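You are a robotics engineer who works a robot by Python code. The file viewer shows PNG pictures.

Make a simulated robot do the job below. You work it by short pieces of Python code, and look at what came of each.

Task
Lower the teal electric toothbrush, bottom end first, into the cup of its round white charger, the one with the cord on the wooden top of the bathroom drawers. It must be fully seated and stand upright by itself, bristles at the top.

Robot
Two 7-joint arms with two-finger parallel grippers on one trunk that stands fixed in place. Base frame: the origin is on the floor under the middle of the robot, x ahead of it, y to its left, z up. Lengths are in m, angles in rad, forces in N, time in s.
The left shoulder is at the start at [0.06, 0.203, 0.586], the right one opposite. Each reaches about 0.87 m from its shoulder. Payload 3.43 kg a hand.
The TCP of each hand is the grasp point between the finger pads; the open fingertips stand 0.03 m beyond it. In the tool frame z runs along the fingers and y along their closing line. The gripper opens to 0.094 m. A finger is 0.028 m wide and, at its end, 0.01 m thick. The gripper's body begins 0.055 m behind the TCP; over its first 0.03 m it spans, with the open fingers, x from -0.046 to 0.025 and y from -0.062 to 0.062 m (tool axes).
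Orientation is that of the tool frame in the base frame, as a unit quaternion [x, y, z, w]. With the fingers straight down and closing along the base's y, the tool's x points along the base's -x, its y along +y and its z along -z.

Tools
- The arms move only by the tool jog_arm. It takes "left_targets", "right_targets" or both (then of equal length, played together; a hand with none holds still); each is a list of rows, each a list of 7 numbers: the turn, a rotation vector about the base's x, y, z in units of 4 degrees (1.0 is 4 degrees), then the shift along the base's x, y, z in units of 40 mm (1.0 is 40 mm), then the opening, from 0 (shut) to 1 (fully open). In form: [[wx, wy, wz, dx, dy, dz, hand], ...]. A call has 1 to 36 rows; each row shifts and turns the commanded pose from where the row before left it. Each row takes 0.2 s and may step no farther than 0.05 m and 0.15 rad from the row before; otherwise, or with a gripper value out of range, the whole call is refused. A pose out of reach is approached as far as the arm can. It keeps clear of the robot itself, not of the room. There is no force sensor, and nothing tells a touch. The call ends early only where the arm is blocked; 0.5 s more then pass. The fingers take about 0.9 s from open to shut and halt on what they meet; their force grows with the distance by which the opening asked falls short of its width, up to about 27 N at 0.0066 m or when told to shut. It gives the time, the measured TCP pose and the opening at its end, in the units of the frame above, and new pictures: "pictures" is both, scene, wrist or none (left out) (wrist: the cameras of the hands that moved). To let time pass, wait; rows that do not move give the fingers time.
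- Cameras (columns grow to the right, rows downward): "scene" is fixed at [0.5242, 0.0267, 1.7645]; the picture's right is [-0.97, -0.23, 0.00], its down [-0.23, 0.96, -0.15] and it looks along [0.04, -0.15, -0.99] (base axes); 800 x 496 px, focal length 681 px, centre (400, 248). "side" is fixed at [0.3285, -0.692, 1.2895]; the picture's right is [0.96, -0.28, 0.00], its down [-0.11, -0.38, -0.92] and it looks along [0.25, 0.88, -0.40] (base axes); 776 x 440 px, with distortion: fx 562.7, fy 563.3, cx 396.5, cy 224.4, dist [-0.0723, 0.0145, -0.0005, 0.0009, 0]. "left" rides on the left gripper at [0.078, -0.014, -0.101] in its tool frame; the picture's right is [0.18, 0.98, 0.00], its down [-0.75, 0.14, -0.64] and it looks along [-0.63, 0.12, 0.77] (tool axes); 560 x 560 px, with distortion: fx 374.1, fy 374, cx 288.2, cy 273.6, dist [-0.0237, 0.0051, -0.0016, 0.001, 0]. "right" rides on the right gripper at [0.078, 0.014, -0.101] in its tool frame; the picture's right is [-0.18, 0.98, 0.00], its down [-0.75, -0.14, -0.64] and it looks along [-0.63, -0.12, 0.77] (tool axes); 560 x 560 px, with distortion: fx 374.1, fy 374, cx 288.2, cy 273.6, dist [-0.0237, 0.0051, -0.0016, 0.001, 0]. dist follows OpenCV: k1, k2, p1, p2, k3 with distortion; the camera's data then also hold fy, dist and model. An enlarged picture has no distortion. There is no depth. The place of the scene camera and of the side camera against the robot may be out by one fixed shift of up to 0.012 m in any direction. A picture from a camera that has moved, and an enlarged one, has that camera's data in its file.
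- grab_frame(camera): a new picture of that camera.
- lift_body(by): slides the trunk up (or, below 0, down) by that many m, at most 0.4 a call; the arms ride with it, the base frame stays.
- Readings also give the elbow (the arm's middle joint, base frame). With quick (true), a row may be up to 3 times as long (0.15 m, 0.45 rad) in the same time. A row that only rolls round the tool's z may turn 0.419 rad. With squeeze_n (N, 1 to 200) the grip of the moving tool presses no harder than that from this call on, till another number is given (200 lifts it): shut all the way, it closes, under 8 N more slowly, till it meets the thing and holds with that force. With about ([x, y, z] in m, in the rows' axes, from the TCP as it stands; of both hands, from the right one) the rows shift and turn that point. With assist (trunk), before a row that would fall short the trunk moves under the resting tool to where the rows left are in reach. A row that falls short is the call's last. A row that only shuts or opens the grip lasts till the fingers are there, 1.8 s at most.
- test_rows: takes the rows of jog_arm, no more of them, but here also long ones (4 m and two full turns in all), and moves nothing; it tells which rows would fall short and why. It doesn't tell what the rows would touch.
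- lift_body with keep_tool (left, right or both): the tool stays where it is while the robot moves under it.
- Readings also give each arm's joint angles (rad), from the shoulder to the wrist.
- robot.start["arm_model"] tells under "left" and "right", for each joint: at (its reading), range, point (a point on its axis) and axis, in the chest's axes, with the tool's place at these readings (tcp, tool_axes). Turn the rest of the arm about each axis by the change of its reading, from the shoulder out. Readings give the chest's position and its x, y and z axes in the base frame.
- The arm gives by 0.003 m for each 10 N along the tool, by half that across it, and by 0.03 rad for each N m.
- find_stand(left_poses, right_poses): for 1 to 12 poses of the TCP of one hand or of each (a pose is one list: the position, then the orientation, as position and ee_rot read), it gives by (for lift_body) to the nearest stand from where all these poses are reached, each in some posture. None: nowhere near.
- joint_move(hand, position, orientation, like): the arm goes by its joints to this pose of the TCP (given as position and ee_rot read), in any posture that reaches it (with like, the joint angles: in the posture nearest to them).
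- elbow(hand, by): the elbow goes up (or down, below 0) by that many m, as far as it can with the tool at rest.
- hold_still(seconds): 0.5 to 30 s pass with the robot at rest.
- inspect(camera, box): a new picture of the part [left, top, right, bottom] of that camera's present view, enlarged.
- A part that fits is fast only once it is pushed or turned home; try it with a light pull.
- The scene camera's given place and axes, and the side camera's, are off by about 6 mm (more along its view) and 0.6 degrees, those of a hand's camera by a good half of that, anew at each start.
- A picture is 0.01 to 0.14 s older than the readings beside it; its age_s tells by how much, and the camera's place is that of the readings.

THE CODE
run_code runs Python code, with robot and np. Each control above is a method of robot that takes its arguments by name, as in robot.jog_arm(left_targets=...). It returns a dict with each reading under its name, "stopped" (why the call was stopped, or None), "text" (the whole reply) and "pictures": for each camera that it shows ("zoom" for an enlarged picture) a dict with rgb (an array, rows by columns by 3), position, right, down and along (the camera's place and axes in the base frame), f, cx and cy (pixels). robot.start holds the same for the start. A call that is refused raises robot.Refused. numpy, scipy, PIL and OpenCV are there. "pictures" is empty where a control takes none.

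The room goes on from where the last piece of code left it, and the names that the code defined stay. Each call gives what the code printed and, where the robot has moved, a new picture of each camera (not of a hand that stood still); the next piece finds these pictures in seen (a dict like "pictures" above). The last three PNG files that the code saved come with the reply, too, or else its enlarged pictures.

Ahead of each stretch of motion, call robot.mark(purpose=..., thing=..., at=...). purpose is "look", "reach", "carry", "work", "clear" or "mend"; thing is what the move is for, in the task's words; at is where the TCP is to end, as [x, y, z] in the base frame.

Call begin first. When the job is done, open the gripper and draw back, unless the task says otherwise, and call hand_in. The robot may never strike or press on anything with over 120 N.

Request:
begin()

```text
The code runs in /workdir/runs/start0.
clock: 0.0
left_position: [0.4235, 0.2034, 0.8559]
left_ee_rot: [0.0, 1.0, 0.0, 0.0]
left_finger_gap: 0.0941
left_joint angles: [-0.419, 0.194, 0.007, 1.112, -0.347, 1.962, 0.312]
left_elbow: [0.1528, 0.2786, 0.9101]
right_position: [0.4246, -0.2026, 0.8568]
right_ee_rot: [0.0, 1.0, 0.0, -0.001]
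right_finger_gap: 0.094
right_joint angles: [-0.202, 0.201, 0.291, 1.11, -0.398, 1.981, 0.36]
right_elbow: [0.1562, -0.2847, 0.9053]
trunk travel left (down, up): [-0.141, 0.109]
chest position: [0.0019, -0.0006, 0.5858]
chest axes: [[1.0, 0.0, -0.002], [0.0, 1.0, 0.0], [0.002, 0.0, 1.0]]
at 0 s; pictures: scene, right, left, side
```

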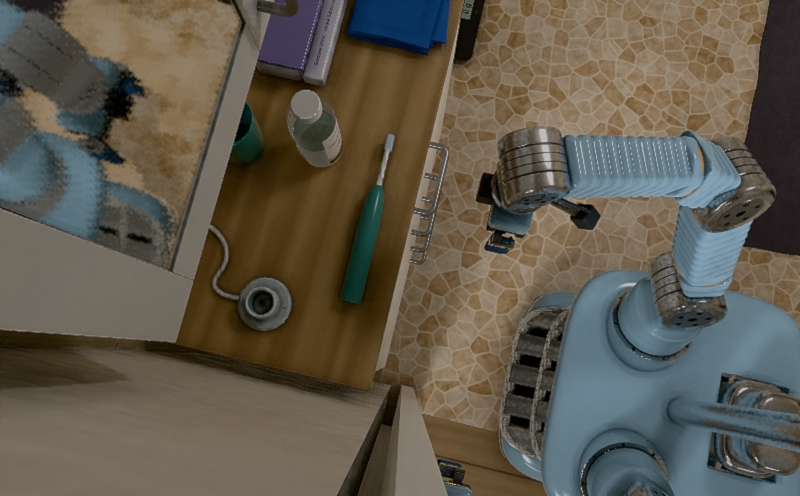

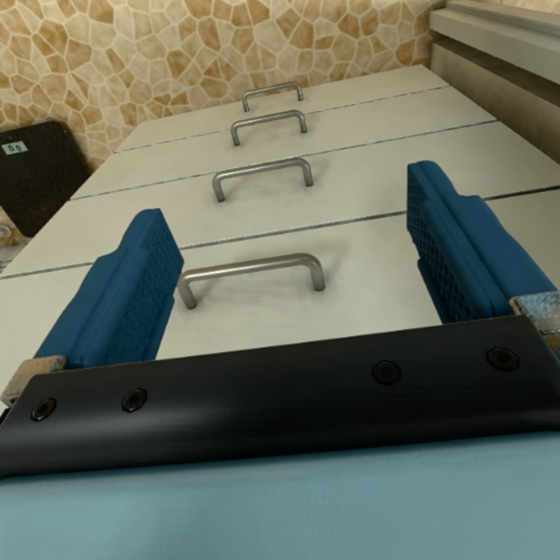

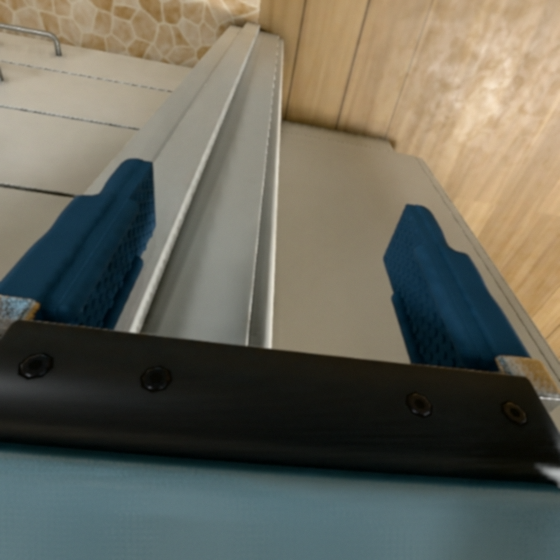

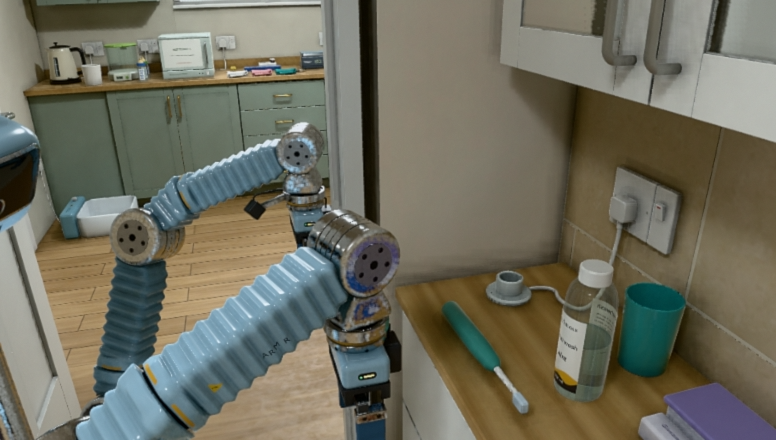

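```python
import json
for k,v in robot.start.items():
    if k not in ('pictures',): print(k, v)
for k,p in robot.start['pictures'].items():
    print(k,{a:(b if a!='rgb' else b.shape) for a,b in p.items()})
z1=robot.inspect(camera='scene',box=[220,250,320,350])
z2=robot.inspect(camera='scene',box=[280,120,470,310])
z3=robot.inspect(camera='side',box=[420,240,620,440])
for z in (z1,z2,z3):
    print({a:(b if a!='rgb' else b.shape) for a,b in z['pictures']['zoom'].items()})
```

```text
stopped None
text clock: 0.0
left_position: [0.4235, 0.2034, 0.8559]
left_ee_rot: [0.0, 1.0, 0.0, 0.0]
left_finger_gap: 0.0941
left_joint angles: [-0.419, 0.194, 0.007, 1.112, -0.347, 1.962, 0.312]
left_elbow: [0.1528, 0.2786, 0.9101]
right_position: [0.4246, -0.2026, 0.8568]
right_ee_rot: [0.0, 1.0, 0.0, -0.001]
right_finger_gap: 0.094
right_joint angles: [-0.202, 0.201, 0.291, 1.11, -0.398, 1.981, 0.36]
right_elbow: [0.1562, -0.2847, 0.9053]
trunk travel left (down, up): [-0.141, 0.109]
chest position: [0.0019, -0.0006, 0.5858]
chest axes: [[1.0, 0.0, -0.002], [0.0, 1.0, 0.0], [0.002, 0.0, 1.0]]
clock 0.0
left_position [0.4235, 0.2034, 0.8559]
left_ee_rot [0.0, 1.0, 0.0, 0.0]
left_finger_gap 0.0941
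left_joint angles [-0.419, 0.194, 0.007, 1.112, -0.347, 1.962, 0.312]
left_elbow [0.1528, 0.2786, 0.9101]
right_position [0.4246, -0.2026, 0.8568]
right_ee_rot [0.0, 1.0, 0.0, -0.001]
right_finger_gap 0.094
right_joint angles [-0.202, 0.201, 0.291, 1.11, -0.398, 1.981, 0.36]
right_elbow [0.1562, -0.2847, 0.9053]
trunk travel left (down, up) [-0.141, 0.109]
chest position [0.0019, -0.0006, 0.5858]
chest axes [[1.0, 0.0, -0.002], [0.0, 1.0, 0.0], [0.002, 0.0, 1.0]]
arm_model {'left': {'at': [-0.41905, 0.19321, 0.00611, 1.11212, -0.34662, 1.96262, 0.31172], 'range': [[-2.25147, 2.25147], [-1.46608, 2.05949], [-2.56563, 2.56563], [0.03491, 2.56563], [-2.86234, 2.86234], [-2.00713, 2.00713], [-3.00197, 3.00197]], 'point': [[0.0591, 0.1473, -0.1509], [0.0588, 0.2028, 0.0012], [0.0767, 0.2299, 0.0989], [0.151, 0.2769, 0.3254], [0.2313, 0.2639, 0.3961], [0.4206, 0.2029, 0.4789], [0.4208, 0.2029, 0.4089]], 'axis': [[-0.0019, 0.3429, 0.9394], [0.4074, 0.8581, -0.3125], [-0.1736, -0.2632, -0.949], [0.4129, 0.8554, -0.3127], [-0.8785, 0.2835, -0.3845], [0.3068, 0.9518, 0.0009], [-0.003, 0.0, 1.0]], 'slides': [False, False, False, False, False, False, False], 'tcp': [0.4212, 0.2029, 0.2739], 'tool_axes': [[-1.0, 0.0001, -0.003], [0.0001, 1.0, 0.0], [0.003, 0.0, -1.0]]}, 'right': {'at': [-0.20263, 0.20001, 0.29164, 1.10933, -0.39863, 1.98147, 0.35971], 'range': [[-2.25147, 2.25147], [-1.46608, 2.05949], [-2.56563, 2.56563], [0.03491, 2.56563], [-2.86234, 2.86234], [-2.00713, 2.00713], [-3.00197, 3.00197]], 'point': [[0.0591, -0.1473, -0.1509], [0.0588, -0.2028, 0.0012], [0.0787, -0.2335, 0.0974], [0.1565, -0.2867, 0.3214], [0.2357, -0.2721, 0.393], [0.4204, -0.2029, 0.4796], [0.4206, -0.2029, 0.4096]], 'axis': [[0.0019, 0.3429, -0.9394], [-0.2018, 0.9202, 0.3355], [0.1928, -0.2985, 0.9347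], [-0.4694, 0.8085, 0.355], [0.8574, 0.3213, 0.402], [-0.3507, 0.9365, -0.0004], [0.003, 0.0007, -1.0]], 'slides': [False, False, False, False, False, False, False], 'tcp': [0.421, -0.2028, 0.2746], 'tool_axes': [[-1.0, 0.0014, -0.003], [0.0014, 1.0, 0.0007], [0.003, 0.0007, -1.0]]}}
scene {'position': array([0.5242, 0.0267, 1.7645]), 'right': array([-0.9722, -0.2343,  0.    ]), 'down': array([-0.2315,  0.9605, -0.1547]), 'along': array([ 0.0362, -0.1504, -0.988 ]), 'f': 681.4, 'cx': 400.0, 'cy': 248.0, 'age_s': 0.074, 'rgb': (496, 800, 3)}
right {'position': array([ 0.3467, -0.1893,  0.9587]), 'right': array([1.864e-01, 9.824e-01, 9.000e-04]), 'down': array([ 0.755 , -0.1439,  0.6397]), 'along': array([ 0.6286, -0.1186, -0.7686]), 'f': 374.1, 'cx': 288.2, 'cy': 273.6, 'fy': 374.0, 'dist': array([-0.0237,  0.0051, -0.0016,  0.001 ,  0.    ]), 'model': 'radial', 'age_s': 0.029, 'rgb': (560, 560, 3)}
left {'position': array([0.3469, 0.1875, 0.9575]), 'right': array([-1.834e-01,  9.830e-01,  1.000e-04]), 'down': array([0.7536, 0.1406, 0.6421]), 'along': array([ 0.6312,  0.1179, -0.7666]), 'f': 374.1, 'cx': 288.2, 'cy': 273.6, 'fy': 374.0, 'dist': array([-0.0237,  0.0051, -0.0016,  0.001 ,  0.    ]), 'model': 'radial', 'age_s': 0.023, 'rgb': (560, 560, 3)}
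side {'position': array([ 0.3285, -0.692 ,  1.2895]), 'right': array([ 0.9613, -0.2756,  0.    ]), 'down': array([-0.1095, -0.3821, -0.9176]), 'along': array([ 0.2529,  0.8821, -0.3975]), 'f': 562.7, 'cx': 396.5, 'cy': 224.4, 'fy': 563.3, 'dist': array([-0.0723,  0.0145, -0.0005,  0.0009,  0.    ]), 'model': 'radial', 'age_s': 0.084, 'rgb': (440, 776, 3)}
{'position': array([0.5242, 0.0267, 1.7645]), 'right': array([-0.9722, -0.2343,  0.    ]), 'down': array([-0.2315,  0.9605, -0.1547]), 'along': array([ 0.0362, -0.1504, -0.988 ]), 'f': 3379.6, 'cx': 1044.8, 'cy': -9.9, 'age_s': 0.074, 'rgb': (496, 800, 3)}
{'position': array([0.5242, 0.0267, 1.7645]), 'right': array([-0.9722, -0.2343,  0.    ]), 'down': array([-0.2315,  0.9605, -0.1547]), 'along': array([ 0.0362, -0.1504, -0.988 ]), 'f': 1778.7, 'cx': 465.3, 'cy': 334.1, 'age_s': 0.074, 'rgb': (496, 800, 3)}
{'position': array([ 0.3285, -0.692 ,  1.2895]), 'right': array([ 0.9613, -0.2756,  0.    ]), 'down': array([-0.1095, -0.3821, -0.9176]), 'along': array([ 0.2529,  0.8821, -0.3975]), 'f': 1217.5, 'cx': 115.6, 'cy': -33.8, 'age_s': 0.084, 'rgb': (443, 776, 3)}
at 0 s; pictures: 002_zoom.png, 003_zoom.png, 004_zoom.png
```

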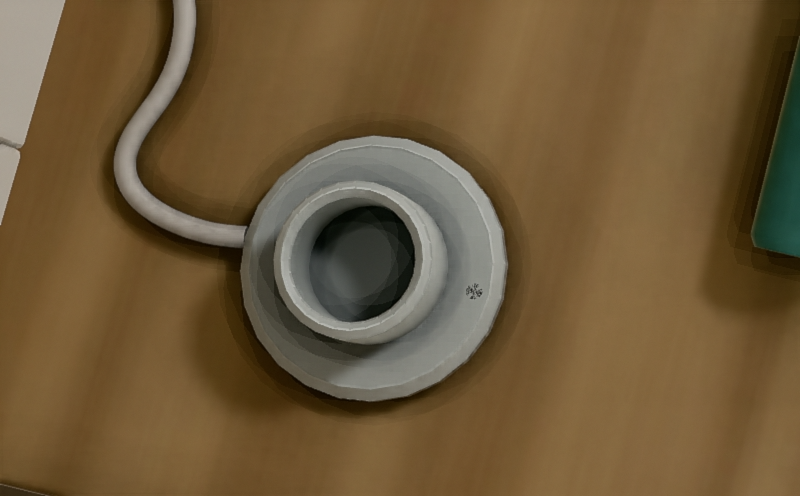

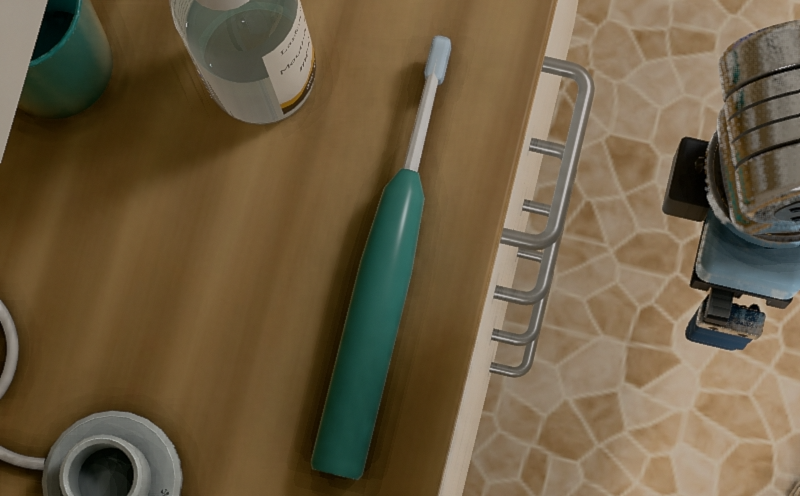

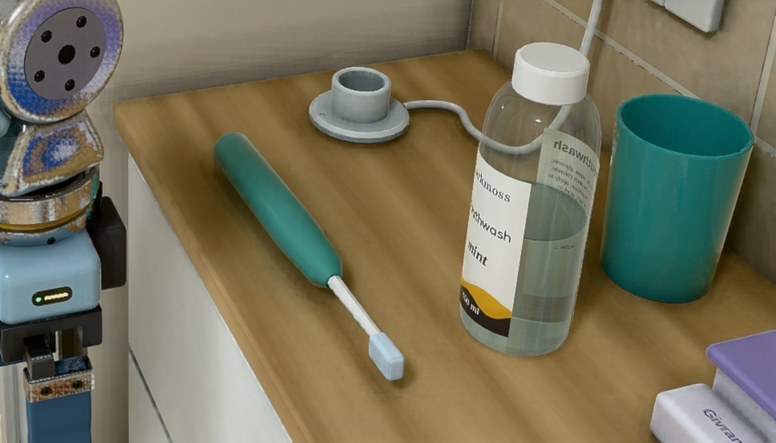

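```python
import cv2
from PIL import Image
from scipy.spatial.transform import Rotation as Rot
def ray(p,u,v):
    if 'dist' in p and p.get('dist') is not None:
        K=np.array([[p['f'],0,p['cx']],[0,p.get('fy',p['f']),p['cy']],[0,0,1]])
        x,y=cv2.undistortPoints(np.array([[[u,v]]],float),K,np.array(p['dist'],float))[0,0]
    else:
        x=(u-p['cx'])/p['f']; y=(v-p['cy'])/p.get('fy',p['f'])
    d=np.array(p['along'])+x*np.array(p['right'])+y*np.array(p['down'])
    return np.array(p['position'],float), d/np.linalg.norm(d)
def proj(p,X):
    X=np.atleast_2d(np.array(X,float))-np.array(p['position'])
    c=np.stack([X@np.array(p['right']),X@np.array(p['down']),X@np.array(p['along'])],1)
    K=np.array([[p['f'],0,p['cx']],[0,p.get('fy',p['f']),p['cy']],[0,0,1]])
    d=np.array(p['dist'],float) if p.get('dist') is not None else np.zeros(5)
    return cv2.projectPoints(c,np.zeros(3),np.zeros(3),K,d)[0][:,0]
def tri(*rs):
    A=np.zeros((3,3));b=np.zeros(3)
    for o,d in rs:
        M=np.eye(3)-np.outer(d,d);A+=M;b+=M@o
    X=np.linalg.solve(A,b)
    return X,[float(np.linalg.norm(np.cross(X-o,d))) for o,d in rs]
def onz(p,u,v,z):
    o,d=ray(p,u,v); return o+d*(z-o[2])/d[2]
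np.set_printoptions(precision=4,suppress=True)
Z1,Z2,Z3=[z['pictures']['zoom'] for z in (z1,z2,z3)]
Z4=robot.inspect(camera='side',box=[470,255,560,315])['pictures']['zoom']
Z5=robot.inspect(camera='side',box=[420,285,550,425])['pictures']['zoom']
Z6=robot.inspect(camera='scene',box=[320,220,400,315])['pictures']['zoom']
print('cup top',tri(ray(Z1,350,257),ray(Z3,361,79)))
print('neck',tri(ray(Z2,410,171),ray(Z3,334,281)))
print('tip',tri(ray(Z2,442,38),ray(Z3,396,372)))
print('bottom',tri(ray(Z2,336,473),ray(Z3,229,148)))
S=robot.start['pictures']['scene'];D=robot.start['pictures']['side']
print('corner',tri(ray(S,371,389),ray(D,397,288)))
```

```text
cup top (array([0.7167, 0.0043, 0.8647]), [0.0035993860919740664, 0.0035993860919739254])
neck (array([ 0.6038, -0.1885,  0.8537]), [0.0025881726630965552, 0.002588172663096428])
tip (array([ 0.604 , -0.263 ,  0.8525]), [0.003356834823152379, 0.0033568348231524403])
bottom (array([ 0.6032, -0.0261,  0.8439]), [0.0028637418779136675, 0.0028637418779137126])
corner (array([0.5511, 0.0803, 0.8279]), [0.0003330465303761457, 0.0003330465303763011])
at 0 s; pictures: 005_zoom.png, 006_zoom.png, 007_zoom.png
```

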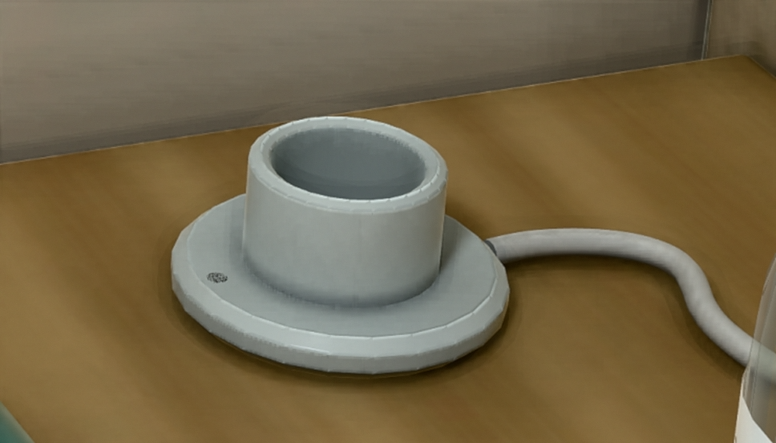

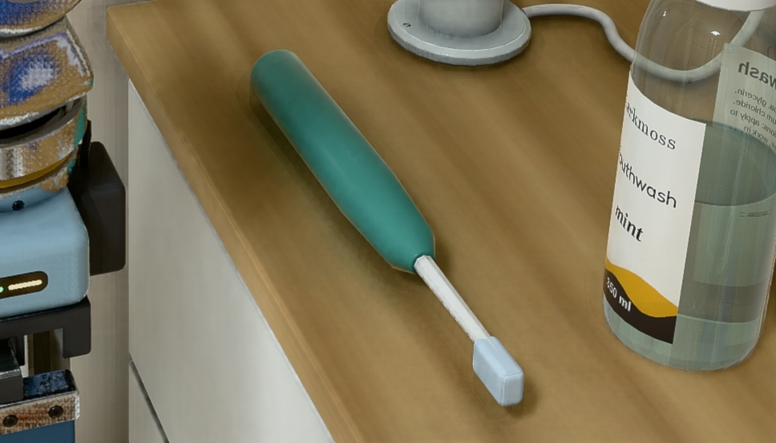

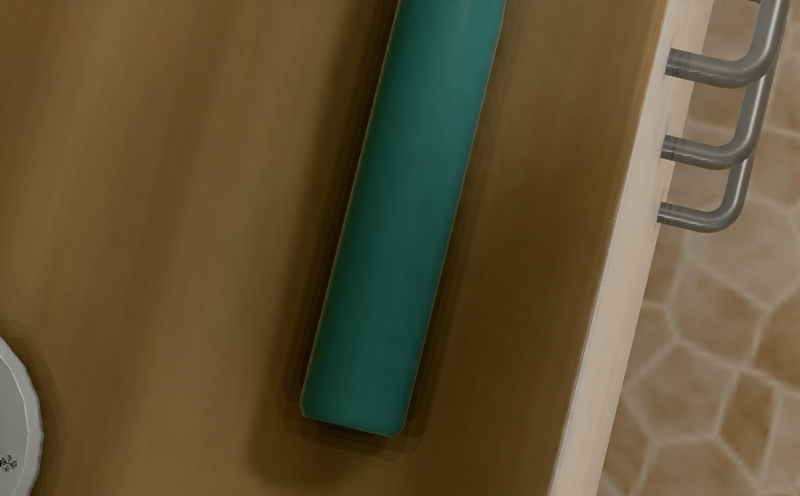

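```python
Z7=robot.inspect(camera='scene',box=[450,150,610,270])['pictures']['zoom']
Z8=robot.inspect(camera='side',box=[300,310,440,440])['pictures']['zoom']
R0=robot.start['pictures']['right']
Image.fromarray(R0['rgb']).resize((1120,1120),Image.LANCZOS).save('r0.png')
Image.fromarray(Z7['rgb']).save('z7.png');Image.fromarray(Z8['rgb']).save('z8.png')
print('cab corner',tri(ray(S,178,342),ray(D,501,64)), tri(ray(S,193,280),ray(D,501,64)))
print('bottle cap',tri(ray(S,306,104),ray(D,596,266)))
print('bottle base',onz(S,322,146,0.83))
print('tumbler',onz(S,243,145,0.83))
print('wall line',onz(S,178,345,0.83),onz(S,371,389,0.83),onz(D,397,288,0.83),onz(D,557,262,0.83))
print('front edge',onz(S,460,10,0.83),onz(S,371,389,0.83),onz(D,476,438,0.83))
print('handles', onz(S,290,8,1.25))
for k in ('right','left'):
    print(proj(S,robot.start[k+'_position']),proj(D,robot.start[k+'_position']))
```

```text
cab corner (array([0.7052, 0.062 , 1.1827]), [0.004185690975239084, 0.004185690975239042]) (array([0.6933, 0.0133, 1.1925]), [0.015644431857727643, 0.01564443185772756])
bottle cap (array([ 0.6954, -0.2271,  1.0029]), [0.003913950271653228, 0.003913950271653228])
bottle base [ 0.7006 -0.2323  0.83  ]
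tumbler [ 0.8102 -0.2074  0.83  ]
wall line [0.8203 0.0847 0.83  ] [0.5514 0.0801 0.83  ] [0.5498 0.0769 0.83  ] [0.8501 0.086  0.83  ]
front edge [ 0.5557 -0.4801  0.83  ] [0.5514 0.0801 0.83  ] [ 0.5419 -0.2654  0.83  ]
handles [ 0.6756 -0.2218  1.25  ]
[[510.5855 206.306 ]] [[358.7759 401.9216]]
[[444.3804 510.0363]] [[308.0211 250.2287]]
at 0 s; pictures: r0.png, z7.png, z8.png
```

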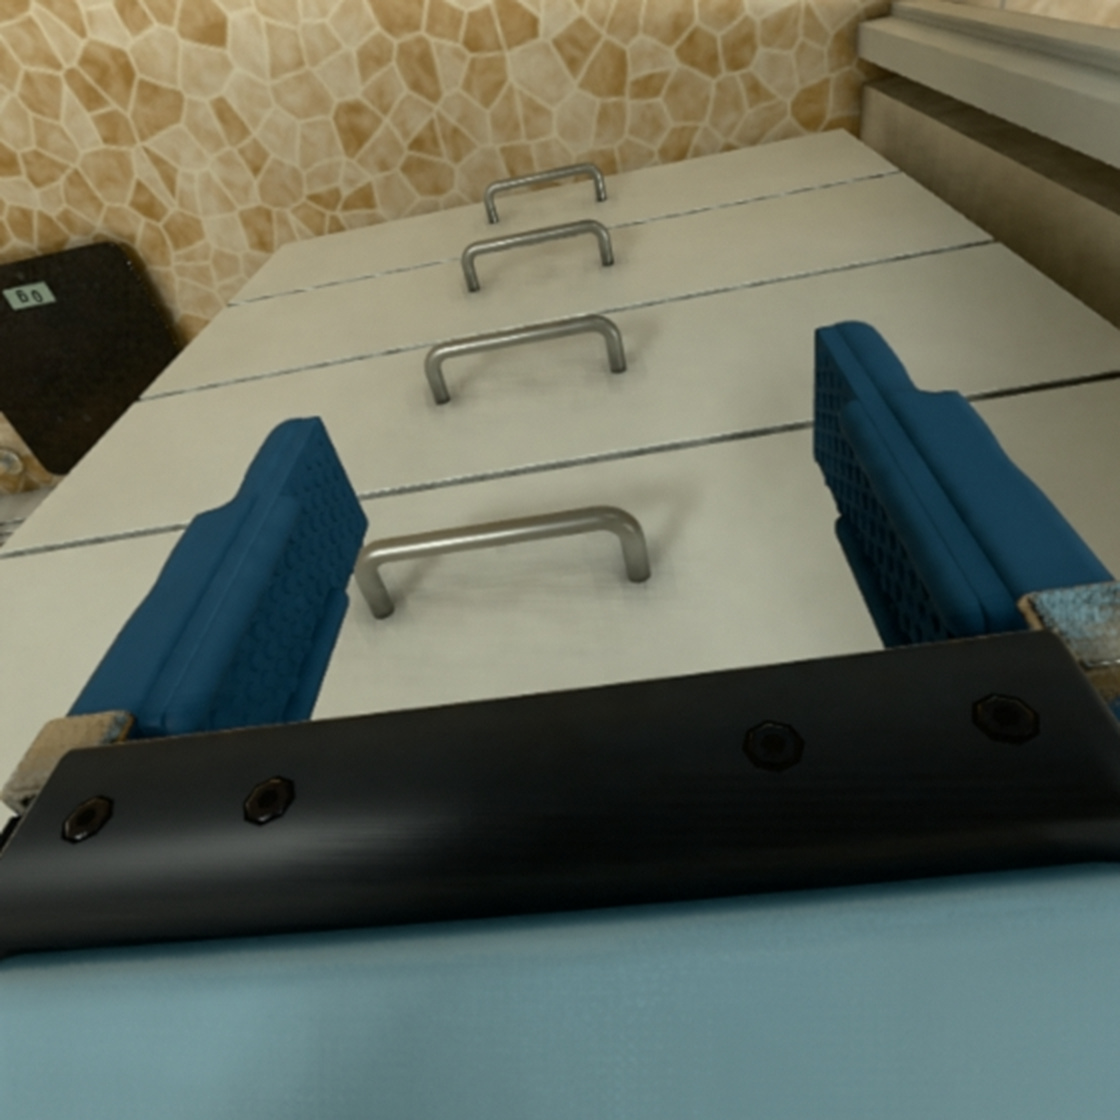

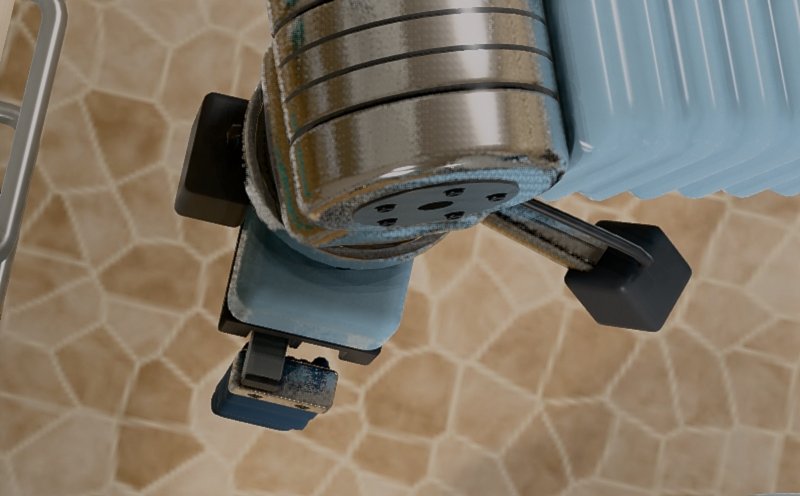

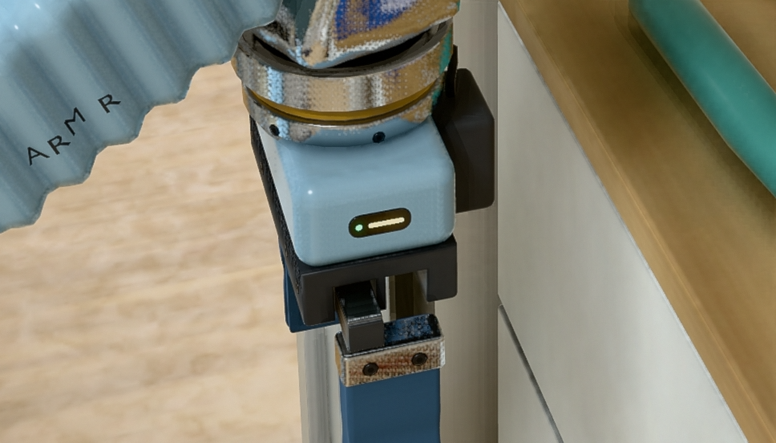

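```python
def pose(r,h='right'):
    return np.array(r[h+'_position']),Rot.from_quat(r[h+'_ee_rot']).as_matrix()
P0,Rm0=pose(robot.start)
for (u,v,y) in [(319,417,-.047),(367,524,-.047),(815,330,.047),(813,455,.047)]:
    o,d=ray(R0,u/2,v/2); o=Rm0.T@(o-P0); d=Rm0.T@d
    print(o+d*(y-o[1])/d[1], o+d*(0.03-o[2])/d[2])
def Rpick(a,roll=0,yaw=0):
    a=np.radians(a)
    z=np.array([0,np.sin(a),-np.cos(a)]);x=np.array([0,np.cos(a),np.sin(a)]);y=np.cross(z,x)
    return Rot.from_euler('z',yaw,degrees=True).as_matrix()@Rot.from_euler('y',roll,degrees=True).as_matrix()@np.stack([x,y,z],1)
def Rplace(a,yaw):
    a=np.radians(a)
    z=np.array([np.cos(a),0,-np.sin(a)]);x=np.array([-np.sin(a),0,-np.cos(a)]);y=np.cross(z,x)
    return Rot.from_euler('z',yaw,degrees=True).as_matrix()@np.stack([x,y,z],1)
def pl(p,R): return list(map(float,p))+list(map(float,Rot.from_matrix(R).as_quat()))
for a in (15,25,35):
  for yaw in (15,30,45):
    ps=[pl([0.604,-0.125,0.865],Rpick(a)),pl([0.604,-0.15,0.93],Rpick(a)),pl([0.70,-0.005,0.975],Rplace(a,yaw)),pl([0.70,-0.005,0.93],Rplace(a,yaw))]
    r=robot.find_stand(right_poses=ps)
    print(a,yaw,r['text'])
```

```text
[ 0.0176 -0.047   0.0208] [ 0.0131 -0.0515  0.03  ]
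[-0.0077 -0.047   0.0201] [-0.0147 -0.0519  0.03  ]
[0.0113 0.047  0.0337] [0.0131 0.0461 0.03  ]
[-0.0175  0.047   0.0339] [-0.0147  0.046   0.03  ]
15 15 by: None
15 30 by: None
15 45 by: None
25 15 by: None
25 30 by: None
25 45 by: None
35 15 by: None
35 30 by: None
35 45 by: None
at 0 s; pictures: scene, side
```

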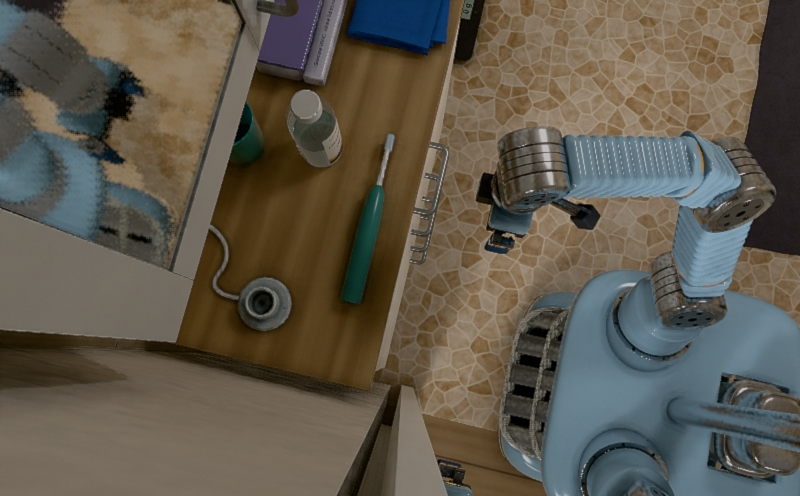

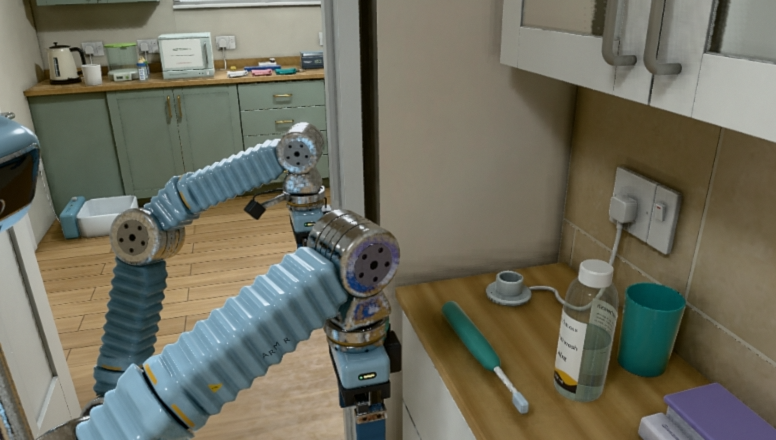

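```python
from scipy.optimize import least_squares
AM=robot.start['arm_model']['right']
q0=np.array(AM['at']);PT=np.array(AM['point']);AX=np.array(AM['axis']);AX/=np.linalg.norm(AX,axis=1)[:,None]
RG=np.array(AM['range']);T0=np.array(AM['tcp']);TA=np.array(AM['tool_axes']).T
CH=np.array(robot.start['chest position'])
def fk(q,lift=0):
    R=np.eye(3);t=np.zeros(3);pts=[]
    for i in range(7):
        pts.append(R@PT[i]+t)
        Ri=Rot.from_rotvec(AX[i]*(q[i]-q0[i])).as_matrix()
        t=R@(PT[i]-Ri@PT[i])+t;R=R@Ri
    off=CH+np.array([0,0,lift])
    return R@T0+t+off,R@TA,np.array(pts)+off
def ik(p,R,lift,qs,w=0.002):
    def f(q):
        pp,RR,_=fk(q,lift)
        return np.r_[pp-p,0.2*Rot.from_matrix(RR@R.T).as_rotvec(),w*(q-qs)]
    s=least_squares(f,np.clip(qs,RG[:,0]+.031,RG[:,1]-.031),bounds=(RG[:,0]+.03,RG[:,1]-.03))
    return s.x,np.linalg.norm(s.fun[:3]),np.linalg.norm(s.fun[3:6])/0.2
print(fk(q0)[0],np.linalg.norm(PT[3]-PT[1]),np.linalg.norm(PT[5]-PT[3]))
for e in (0.07,0.2,0.4,0.6):
    q=q0.copy();q[3]=e;pts=fk(q)[2];print(e,np.linalg.norm(pts[5]-pts[1]))
for a in (0,15,25,35,45):
  for roll in (0,-8,-15):
    R=Rpick(a,roll)
    for zz,yy in((0.865,-0.125),(0.92,-0.125-0.055*np.tan(np.radians(a)))):
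        q,ep,er=ik(np.array([0.604,yy,zz]),R,0.109,q0)
        print(a,roll,zz,R[:,2].round(2),q.round(2),round(ep,4),round(er,3))
for a in (15,25,35,45):
  for yaw in (0,15,30,45):
    for zz in (0.93,0.975):
        q,ep,er=ik(np.array([0.70,-0.005,zz]),Rplace(a,yaw),0.109,q0)
        print('place',a,yaw,zz,q.round(2),round(ep,4),round(er,3))
```

```text
[ 0.4229 -0.2034  0.8604] 0.34512684624642 0.318893226644907
0.07 0.6621334606663132
0.2 0.6639838117704459
0.4 0.661364057538005
0.6 0.6521466802024642
0 0 0.865 [ 0.  0. -1.] [-0.39  0.89 -0.18  0.37 -0.22  1.98  1.76] 0.0011 0.006
0 0 0.92 [ 0.  0. -1.] [-0.47  0.84 -0.43  0.34 -0.03  1.98  1.72] 0.0184 0.093
0 -8 0.865 [ 0.14  0.   -0.99] [-0.37  0.68  0.01  0.76 -0.38  1.69  1.87] 0.0 0.0
0 -8 0.92 [ 0.14  0.   -0.99] [-0.42  0.86 -0.12  0.25 -0.32  1.98  1.75] 0.0052 0.024
0 -15 0.865 [ 0.26  0.   -0.97] [-0.38  0.56  0.    0.98 -0.42  1.49  1.92] 0.0 0.0
0 -15 0.92 [ 0.26  0.   -0.97] [-0.41  0.68  0.03  0.61 -0.45  1.73  1.85] 0.0 0.0
15 0 0.865 [ 0.    0.26 -0.97] [-0.23  0.78  0.12  0.53 -0.17  1.86  1.84] 0.0001 0.0
15 0 0.92 [ 0.    0.26 -0.97] [-0.29  0.8  -0.08  0.32 -0.03  1.98  1.79] 0.0135 0.067
15 -8 0.865 [ 0.13  0.26 -0.96] [-0.25  0.61  0.06  0.84 -0.16  1.59  1.82] 0.0 0.0
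15 -8 0.92 [ 0.13  0.26 -0.96] [-0.26  0.83  0.2   0.25 -0.3   1.96  1.79] 0.0007 0.003
15 -15 0.865 [ 0.25  0.26 -0.93] [-0.26  0.51  0.05  1.03 -0.17  1.39  1.81] 0.0 0.0
15 -15 0.92 [ 0.25  0.26 -0.93] [-0.26  0.59  0.09  0.71 -0.21  1.63  1.79] 0.0 0.0
25 0 0.865 [ 0.    0.42 -0.91] [-0.16  0.72  0.14  0.65 -0.01  1.76  1.83] 0.0 0.0
25 0 0.92 [ 0.    0.42 -0.91] [-0.17  0.8   0.15  0.3  -0.03  1.98  1.83] 0.0098 0.047
25 -8 0.865 [ 0.13  0.42 -0.9 ] [-0.17  0.58  0.09  0.9   0.01  1.52  1.76] 0.0 0.0
25 -8 0.92 [ 0.13  0.42 -0.9 ] [-0.15  0.72  0.21  0.45 -0.09  1.84  1.79] 0.0001 0.0
25 -15 0.865 [ 0.23  0.42 -0.88] [-0.18  0.49  0.08  1.07  0.    1.34  1.71] 0.0 0.0
25 -15 0.92 [ 0.23  0.42 -0.88] [-0.15  0.55  0.13  0.76 -0.03  1.58  1.72] 0.0 0.0
35 0 0.865 [ 0.    0.57 -0.82] [-0.07  0.67  0.17  0.76  0.15  1.67  1.79] 0.0 0.0
35 0 0.92 [ 0.    0.57 -0.82] [-0.05  0.82  0.35  0.28 -0.01  1.98  1.86] 0.0059 0.028
35 -8 0.865 [ 0.11  0.57 -0.81] [-0.08  0.56  0.13  0.95  0.17  1.47  1.69] 0.0 0.0
35 -8 0.92 [ 0.11  0.57 -0.81] [-0.04  0.67  0.24  0.56  0.09  1.76  1.74] 0.0001 0.0
35 -15 0.865 [ 0.21  0.57 -0.79] [-0.08  0.48  0.11  1.1   0.18  1.31  1.6 ] 0.0 0.0
35 -15 0.92 [ 0.21  0.57 -0.79] [-0.04  0.53  0.17  0.8   0.14  1.55  1.64] 0.0 0.0
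45 0 0.865 [ 0.    0.71 -0.71] [0.01 0.64 0.19 0.85 0.32 1.59 1.73] 0.0 0.0
45 0 0.92 [ 0.    0.71 -0.71] [0.05 0.84 0.48 0.25 0.08 1.98 1.87] 0.0022 0.01
45 -8 0.865 [ 0.1   0.71 -0.7 ] [0.   0.55 0.16 1.01 0.34 1.43 1.6 ] 0.0 0.0
45 -8 0.92 [ 0.1   0.71 -0.7 ] [0.08 0.65 0.28 0.62 0.25 1.72 1.69] 0.0 0.0
45 -15 0.865 [ 0.18  0.71 -0.68] [0.01 0.48 0.15 1.13 0.36 1.3  1.49] 0.0 0.0
45 -15 0.92 [ 0.18  0.71 -0.68] [0.08 0.54 0.22 0.82 0.31 1.56 1.55] 0.0 0.0
place 15 0 0.93 [-0.34  0.59  0.36  1.34 -1.75  0.78  1.42] 0.0 0.001
place 15 0 0.975 [-0.45  0.58  0.25  1.2  -1.55  0.76  1.23] 0.0 0.0
place 15 15 0.93 [-0.21  0.52  0.42  1.4  -1.64  0.46  1.23] 0.0001 0.001
place 15 15 0.975 [-0.4   0.5   0.18  1.26 -1.25  0.43  0.91] 0.0001 0.001
place 15 30 0.93 [-0.17  0.5   0.33  1.37 -0.67  0.18  0.21] 0.0 0.0
place 15 30 0.975 [-0.15  0.52  0.44  1.22 -0.64  0.33  0.14] 0.0 0.0
place 15 45 0.93 [ 0.23  0.69  0.95  1.25 -0.49  0.4  -0.35] 0.0 0.0
place 15 45 0.975 [ 0.13  0.67  0.87  1.09 -0.39  0.51 -0.4 ] 0.0 0.0
place 25 0 0.93 [-0.47  0.61  0.19  1.18 -1.3   0.79  1.07] 0.0 0.0
place 25 0 0.975 [-0.52  0.64  0.15  0.99 -1.16  0.86  0.88] 0.0 0.0
place 25 15 0.93 [-0.37  0.54  0.21  1.24 -1.02  0.54  0.69] 0.0 0.0
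place 25 15 0.975 [-0.39  0.57  0.25  1.06 -0.91  0.67  0.54] 0.0 0.0
place 25 30 0.93 [-0.15  0.56  0.44  1.2  -0.62  0.49  0.11] 0.0 0.0
place 25 30 0.975 [-0.2   0.59  0.46  1.02 -0.58  0.64  0.04] 0.0 0.0
place 25 45 0.93 [ 0.06  0.67  0.74  1.08 -0.38  0.64 -0.38] 0.0 0.0
place 25 45 0.975 [-0.06  0.68  0.67  0.87 -0.34  0.79 -0.4 ] 0.0 0.0
place 35 0 0.93 [-0.5   0.69  0.16  0.95 -1.    0.96  0.77] 0.0 0.0
place 35 0 0.975 [-0.55  0.76  0.13  0.67 -0.9   1.09  0.6 ] 0.0 0.0
place 35 15 0.93 [-0.37  0.63  0.27  1.01 -0.81  0.81  0.44] 0.0 0.0
place 35 15 0.975 [-0.42  0.69  0.27  0.77 -0.75  0.97  0.32] 0.0 0.0
place 35 30 0.93 [-0.21  0.64  0.43  0.98 -0.57  0.8   0.03] 0.0 0.0
place 35 30 0.975 [-0.3   0.7   0.41  0.72 -0.54  0.98 -0.04] 0.0 0.0
place 35 45 0.93 [-0.11  0.72  0.59  0.83 -0.38  0.93 -0.37] 0.0 0.0
place 35 45 0.975 [-0.26  0.82  0.51  0.46 -0.35  1.16 -0.42] 0.0001 0.0
place 45 0 0.93 [-0.53  0.84  0.13  0.57 -0.79  1.23  0.52] 0.0 0.0
place 45 0 0.975 [-0.58  0.96  0.08  0.22 -0.73  1.37  0.37] 0.0082 0.042
place 45 15 0.93 [-0.42  0.77  0.26  0.67 -0.68  1.13  0.26] 0.0 0.0
place 45 15 0.975 [-0.51  0.93  0.19  0.23 -0.61  1.34  0.11] 0.0052 0.026
place 45 30 0.93 [-0.33  0.79  0.37  0.62 -0.53  1.15 -0.07] 0.0 0.0
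place 45 30 0.975 [-0.43  0.92  0.3   0.22 -0.49  1.34 -0.16] 0.0068 0.035
place 45 45 0.93 [-0.32  0.93  0.43  0.3  -0.38  1.35 -0.43] 0.0003 0.001
place 45 45 0.975 [-0.36  0.92  0.42  0.22 -0.39  1.37 -0.42] 0.0131 0.067
at 0 s; pictures: none, as the robot has not moved
```

```python
robot.mark(purpose='reach',thing='teal electric toothbrush',at=[0.604,-0.12,0.866])
r=robot.lift_body(by=0.107)
print(r['text'])
```

```text
clock: 1.9
left_position: [0.4247, 0.2035, 0.9619]
left_ee_rot: [0.0, 1.0, 0.0, -0.001]
left_finger_gap: 0.0941
left_joint angles: [-0.41, 0.192, 0.016, 1.115, -0.347, 1.962, 0.314]
left_elbow: [0.1557, 0.2784, 1.0162]
right_position: [0.4252, -0.2032, 0.9639]
right_ee_rot: [0.0, 1.0, 0.001, -0.001]
right_finger_gap: 0.094
right_joint angles: [-0.195, 0.199, 0.3, 1.112, -0.4, 1.981, 0.361]
right_elbow: [0.1586, -0.2858, 1.0127]
trunk travel left (down, up): [-0.248, 0.002]
chest position: [0.0014, -0.0009, 0.6922]
chest axes: [[1.0, 0.0, -0.0021], [0.0, 1.0, 0.0], [0.0021, 0.0, 1.0]]
at 2 s; pictures: scene, right, left, side
```

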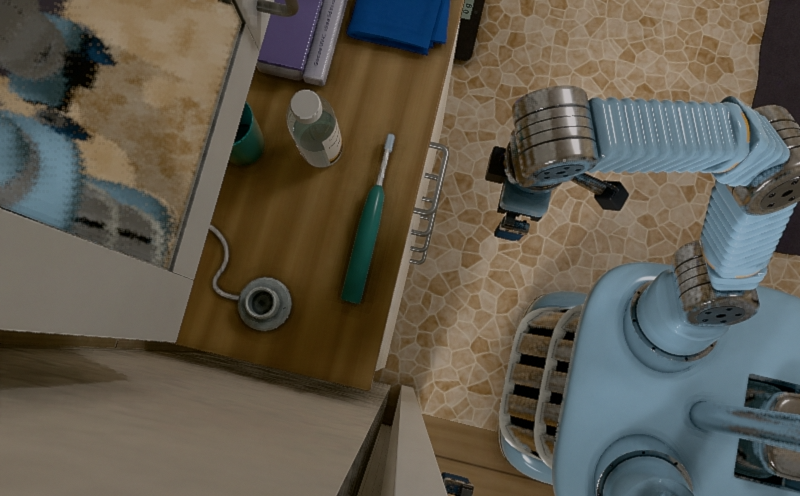

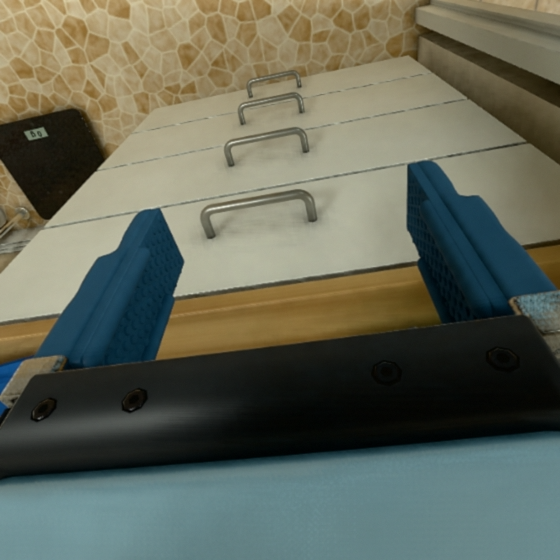

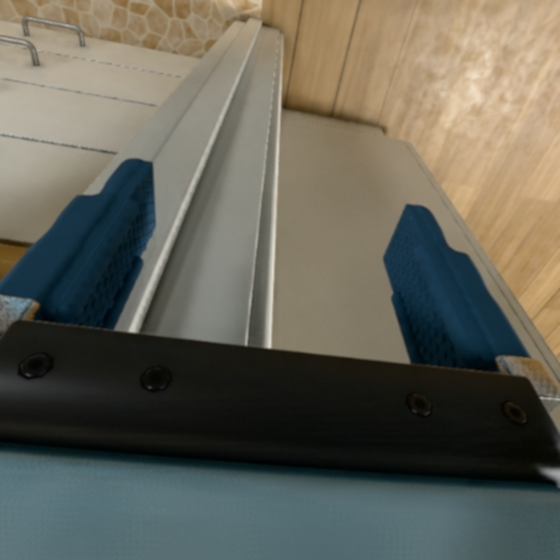

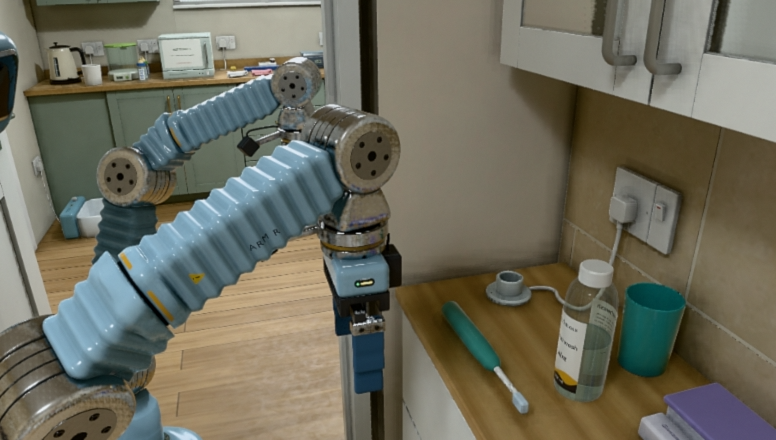

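```python
R1=seen['right'];P1,Rm1=pose(r)
def zoom(cam,box): return robot.inspect(camera=cam,box=box)['pictures']['zoom']
def overlay(p,pts,name,lines=None,scale=1):
    im=np.ascontiguousarray(p['rgb']).copy()
    if scale!=1: im=cv2.resize(im,None,fx=scale,fy=scale,interpolation=cv2.INTER_CUBIC)
    if len(pts):
      for uv in proj(p,pts):
        cv2.drawMarker(im,(int(round(uv[0]*scale)),int(round(uv[1]*scale))),(255,0,0),cv2.MARKER_CROSS,9,1)
    for L in (lines or []):
        uv=(proj(p,L)*scale*16).round().astype(np.int32)
        cv2.polylines(im,[uv],False,(255,255,0),1,cv2.LINE_AA,4)
    Image.fromarray(im).save(name)
def tips(P,R,g,t=0.01):
    return np.array([P+R@np.array([x,s*y,0.03]) for s in (-1,1) for x in (-.014,.014) for y in (g/2,g/2+t)])
ZA=zoom('side',[310,300,430,410]);ZB=zoom('scene',[470,180,570,260])
overlay(ZA,tips(P1,Rm1,0.094),'a.png');overlay(ZB,tips(P1,Rm1,0.094),'b.png')
from scipy.spatial.transform import Slerp
def mkrows(Ps,Rs,gs):
    rows=[]
    for i in range(1,len(Ps)):
        w=Rot.from_matrix(Rs[i]@Rs[i-1].T).as_rotvec()
        rows.append([*map(float,np.degrees(w)/4),*map(float,(Ps[i]-Ps[i-1])/0.04),float(gs[i])])
    return rows
def ease(n,k=0.6):
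    t=np.linspace(0,1,n+1); return (1-k)*t+k*(3*t**2-2*t**3)
def bez(cps,s):
    cps=[np.array(c,float) for c in cps]
    while len(cps)>1: cps=[(1-s)*a+s*b for a,b in zip(cps[:-1],cps[1:])]
    return cps[0]
def slerp(Ra,Rb,s): return Rot.from_rotvec(s*Rot.from_matrix(Rb@Ra.T).as_rotvec()).as_matrix()@Ra
A=23
Ppre=np.array([0.598,-0.132,0.912]);Rpre=Rpick(A,-7)
ss=ease(15)
Ps=[bez([P1,[0.50,-0.17,0.965],[0.575,-0.14,0.945],Ppre],s) for s in ss]
Rs=[slerp(Rm1,Rpre,s) for s in ss]
gs=[1-0.36*s for s in ss]
rows=mkrows(Ps,Rs,gs)
print(np.abs(np.array(rows)).max(0),max(np.linalg.norm(x[:3])*np.radians(4) for x in rows))
q=np.array(r['right_joint angles'])
for p,R in zip(Ps,Rs):
    q,ep,er=ik(p+[0,0,.003],R,0.107,q);print(p,q.round(2),round(ep,4),round(er,3),fk(q,.107)[2][5])
print(robot.test_rows(right_targets=rows)['text'])
```

```text
[0.5016 0.2718 1.8867 0.4273 0.1792 0.15   0.9876] 0.13760499840872537
[ 0.4252 -0.2032  0.9639] [-0.31  0.2   0.15  1.1  -0.37  1.98  0.33] 0.0001 0.0 [ 0.4255 -0.2036  1.1718]
[ 0.4329 -0.1998  0.9639] [-0.42  0.23 -0.02  1.06 -0.32  1.98  0.35] 0.0001 0.001 [ 0.4346 -0.2031  1.1718]
[ 0.4437 -0.1951  0.9637] [-0.58  0.28 -0.26  1.   -0.24  1.98  0.37] 0.0001 0.001 [ 0.4471 -0.2026  1.1715]
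[ 0.457  -0.1893  0.9631] [-0.77  0.37 -0.64  0.93 -0.07  1.98  0.35] 0.0006 0.004 [ 0.4614 -0.2022  1.1701]
[ 0.4723 -0.1827  0.9618] [-0.73  0.42 -0.66  0.88 -0.    1.98  0.44] 0.0023 0.016 [ 0.475  -0.2022  1.1667]
[ 0.4888 -0.1757  0.9598] [-0.62  0.45 -0.52  0.82  0.    1.98  0.59] 0.0039 0.026 [ 0.4893 -0.2027  1.1624]
[ 0.5059 -0.1685  0.9568] [-0.52  0.48 -0.39  0.75  0.    1.98  0.75] 0.0051 0.034 [ 0.504  -0.2035  1.1573]
[ 0.5228 -0.1615  0.953 ] [-0.44  0.53 -0.27  0.67  0.    1.98  0.9 ] 0.0059 0.037 [ 0.5184 -0.2046  1.1514]
[ 0.5389 -0.1549  0.9483] [-0.38  0.58 -0.18  0.6   0.    1.98  1.06] 0.0061 0.037 [ 0.5319 -0.2059  1.1449]
[ 0.5536 -0.149   0.943 ] [-0.34  0.63 -0.12  0.53  0.    1.98  1.21] 0.0057 0.033 [ 0.544  -0.2071  1.138 ]
[ 0.5663 -0.144   0.9371] [-0.3   0.68 -0.07  0.46  0.    1.98  1.34] 0.0048 0.027 [ 0.5545 -0.2082  1.131 ]
[ 0.5769 -0.1399  0.9312] [-0.28  0.72 -0.03  0.39  0.01  1.98  1.47] 0.0034 0.018 [ 0.5632 -0.2092  1.1243]
[ 0.5852 -0.1367  0.9253] [-0.27  0.76 -0.02  0.33  0.01  1.98  1.57] 0.0016 0.008 [ 0.5702 -0.21    1.1182]
[ 0.5913 -0.1344  0.9199] [-0.26  0.77 -0.02  0.34  0.03  1.95  1.66] 0.0 0.0 [ 0.5747 -0.2107  1.1125]
[ 0.5955 -0.1329  0.9154] [-0.26  0.72 -0.03  0.45  0.04  1.86  1.73] 0.0 0.0 [ 0.5752 -0.2115  1.1066]
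[ 0.598 -0.132  0.912] [-0.26  0.69 -0.03  0.52  0.05  1.81  1.78] 0.0 0.0 [ 0.575  -0.2121  1.1023]
right hand would fall short: row 5, 6 (row 5: joint 6 at its end (1 is at the shoulder); short by 0.008 m and 0.052 rad; another posture of the arm reaches the last pose; with assist the robot looks for a place from which the rows are in reach)
at 2 s; pictures: scene, side, a.png, b.png
```

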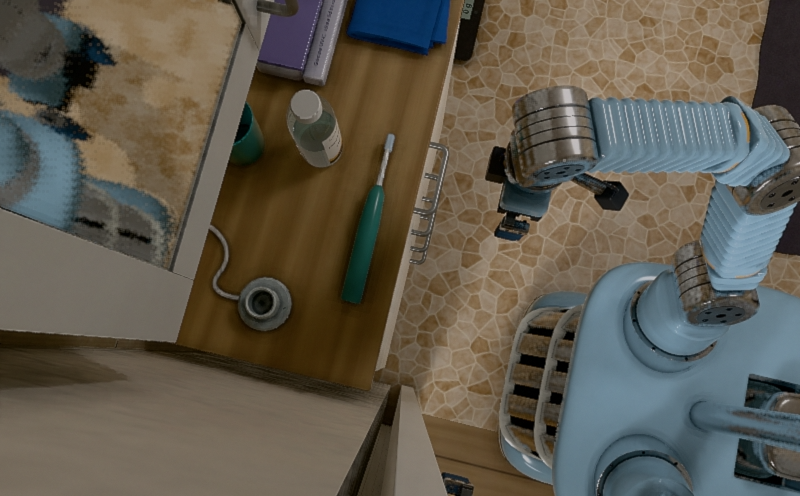

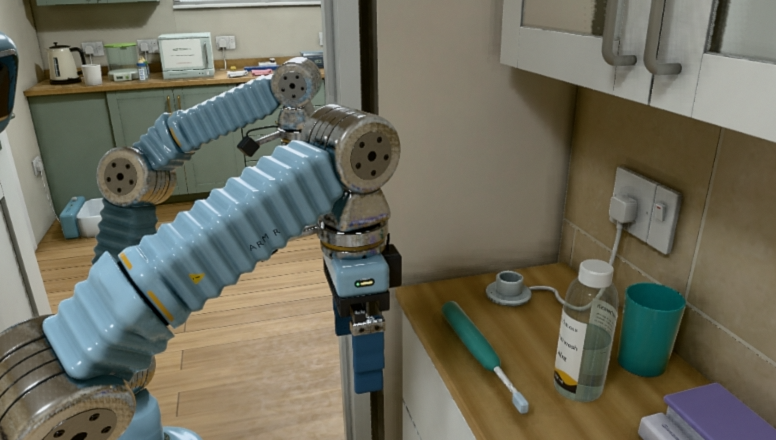

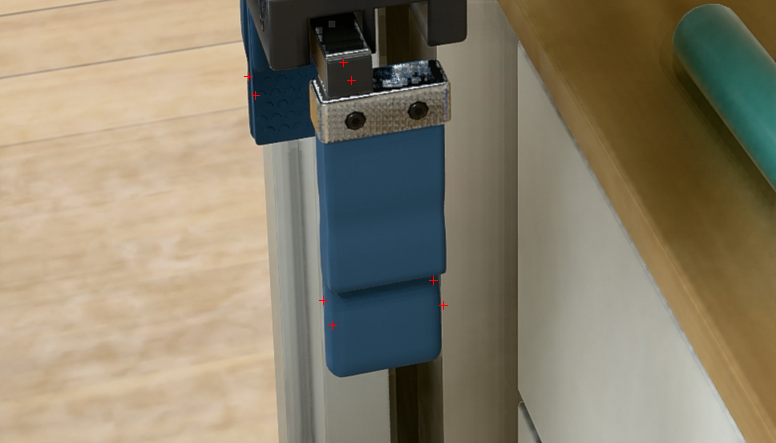

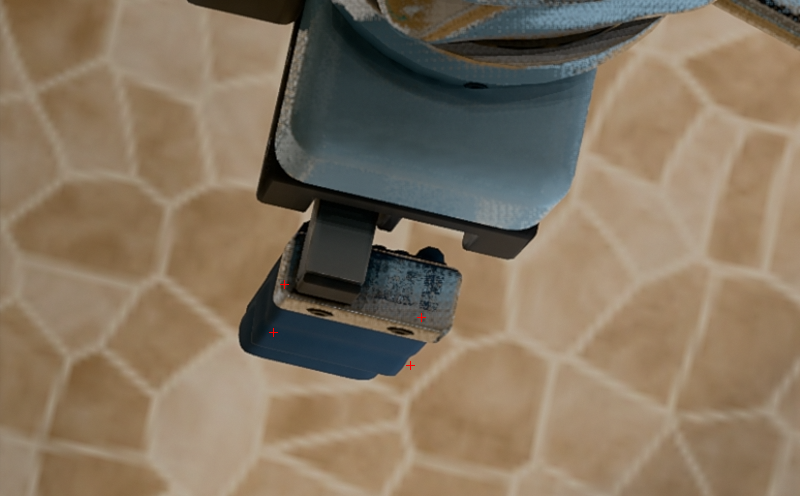

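```python
def corr(p,t,w=np.zeros(3)):
    q=dict(p);M=Rot.from_rotvec(w).as_matrix()
    q['position']=np.array(p['position'])+t
    for k in ('right','down','along'): q[k]=M@np.array(p[k])
    return q
def res(x):
    t=x[:3];sx,sy,sz=x[3:6]
    a=corr(ZA,t);b=corr(ZB,t)
    W=lambda v:P1+Rm1@np.array(v)
    o=[]
    o+=list(proj(a,W([0.013,-0.057,0.029]))[0]-[333,375])
    o+=list(proj(a,W([-0.013,-0.057,0.029]))[0]-[438,360])
    o+=list(proj(a,W([0.014,0.049,0.03]))[0]-[256,144])
    o+=list(proj(a,W([sx,-sy,sz]))[0]-[355,121])
    o+=list(proj(a,W([-sx,-sy,sz]))[0]-[417,111])
    o+=list(proj(b,W([-sx,sy,sz]))[0]-[319,313])
    o+=list(proj(b,W([sx,sy,sz]))[0]-[401,331])
    return np.r_[o,(sy-0.062)*2000]
s=least_squares(res,[0,0,0,.008,.062,-.04]);print(s.x,s.fun.round(1))
# top drawer handle, hand-camera stereo
for (a,b) in [((192,306),(211,236)),((319,288),(312,220))]:
    print(tri(ray(R0,*a),ray(R1,*b)))
Ppre=np.array([0.592,-0.134,0.926]);Rpre=Rpick(A,-10)
ss=ease(15)
Ps=[bez([P1,[0.48,-0.18,0.955],[0.565,-0.145,0.945],Ppre],s) for s in ss]
Rs=[Rot.from_euler('y',-7*np.sin(np.pi*s),degrees=True).as_matrix()@slerp(Rm1,Rpre,s) for s in ss]
gs=[1-0.36*s for s in ss]
rows=mkrows(Ps,Rs,gs)
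print(max(np.linalg.norm(x[:3])*np.radians(4) for x in rows))
q=np.array(r['right_joint angles'])
for p,R in zip(Ps,Rs):
    q,ep,er=ik(p+[0,0,.003],R,0.107,q);print(p,q.round(2),round(ep,4),round(er,3))
print(robot.test_rows(right_targets=rows)['text'])
```

```text
[-0.0025 -0.0067  0.023   0.0077  0.0559 -0.0452] [  9.3   1.7   4.7  -2.2   5.   -0.    0.3   0.7   1.3   0.7   7.1   2.8
   6.    3.9 -12.1]
(array([ 0.5547, -0.312 ,  0.7297]), [0.0008788965557346308, 0.0008788965557345417])
(array([ 0.5593, -0.2023,  0.7237]), [0.0006655487483787491, 0.0006655487483787536])
0.13703739078463675
[ 0.4252 -0.2032  0.9639] [-0.31  0.2   0.15  1.1  -0.37  1.98  0.33] 0.0001 0.0
[ 0.4309 -0.2008  0.963 ] [-0.31  0.22  0.15  1.09 -0.36  1.97  0.38] 0.0 0.0
[ 0.4393 -0.1972  0.9617] [-0.3   0.23  0.14  1.07 -0.34  1.95  0.45] 0.0 0.0
[ 0.4502 -0.1927  0.96  ] [-0.3   0.25  0.13  1.04 -0.32  1.92  0.54] 0.0 0.0
[ 0.4633 -0.1872  0.958 ] [-0.3   0.28  0.12  1.01 -0.29  1.89  0.63] 0.0 0.0
[ 0.4781 -0.181   0.9557] [-0.3   0.31  0.1   0.98 -0.26  1.86  0.74] 0.0 0.0
[ 0.4942 -0.1743  0.9531] [-0.3   0.34  0.09  0.94 -0.23  1.83  0.85] 0.0 0.0
[ 0.5108 -0.1674  0.9503] [-0.29  0.38  0.07  0.89 -0.19  1.81  0.97] 0.0 0.0
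[ 0.5271 -0.1607  0.9472] [-0.29  0.42  0.06  0.84 -0.16  1.79  1.09] 0.0 0.0
[ 0.5425 -0.1543  0.9438] [-0.28  0.47  0.05  0.79 -0.12  1.77  1.21] 0.0 0.0
[ 0.5562 -0.1487  0.9404] [-0.28  0.51  0.03  0.73 -0.08  1.77  1.33] 0.0 0.0
[ 0.5679 -0.1439  0.9369] [-0.27  0.55  0.02  0.68 -0.05  1.77  1.44] 0.0 0.0
[ 0.5772 -0.1401  0.9336] [-0.27  0.58  0.01  0.64 -0.03  1.77  1.55] 0.0 0.0
[ 0.5842 -0.1372  0.9305] [-0.27  0.61  0.    0.61 -0.01  1.76  1.64] 0.0 0.0
[ 0.589  -0.1352  0.9279] [-0.27  0.62 -0.    0.6   0.01  1.76  1.72] 0.0 0.0
[ 0.592 -0.134  0.926] [-0.27  0.63 -0.01  0.59  0.02  1.75  1.77] 0.0 0.0
every row is in reach
at 2 s; pictures: scene, side
```

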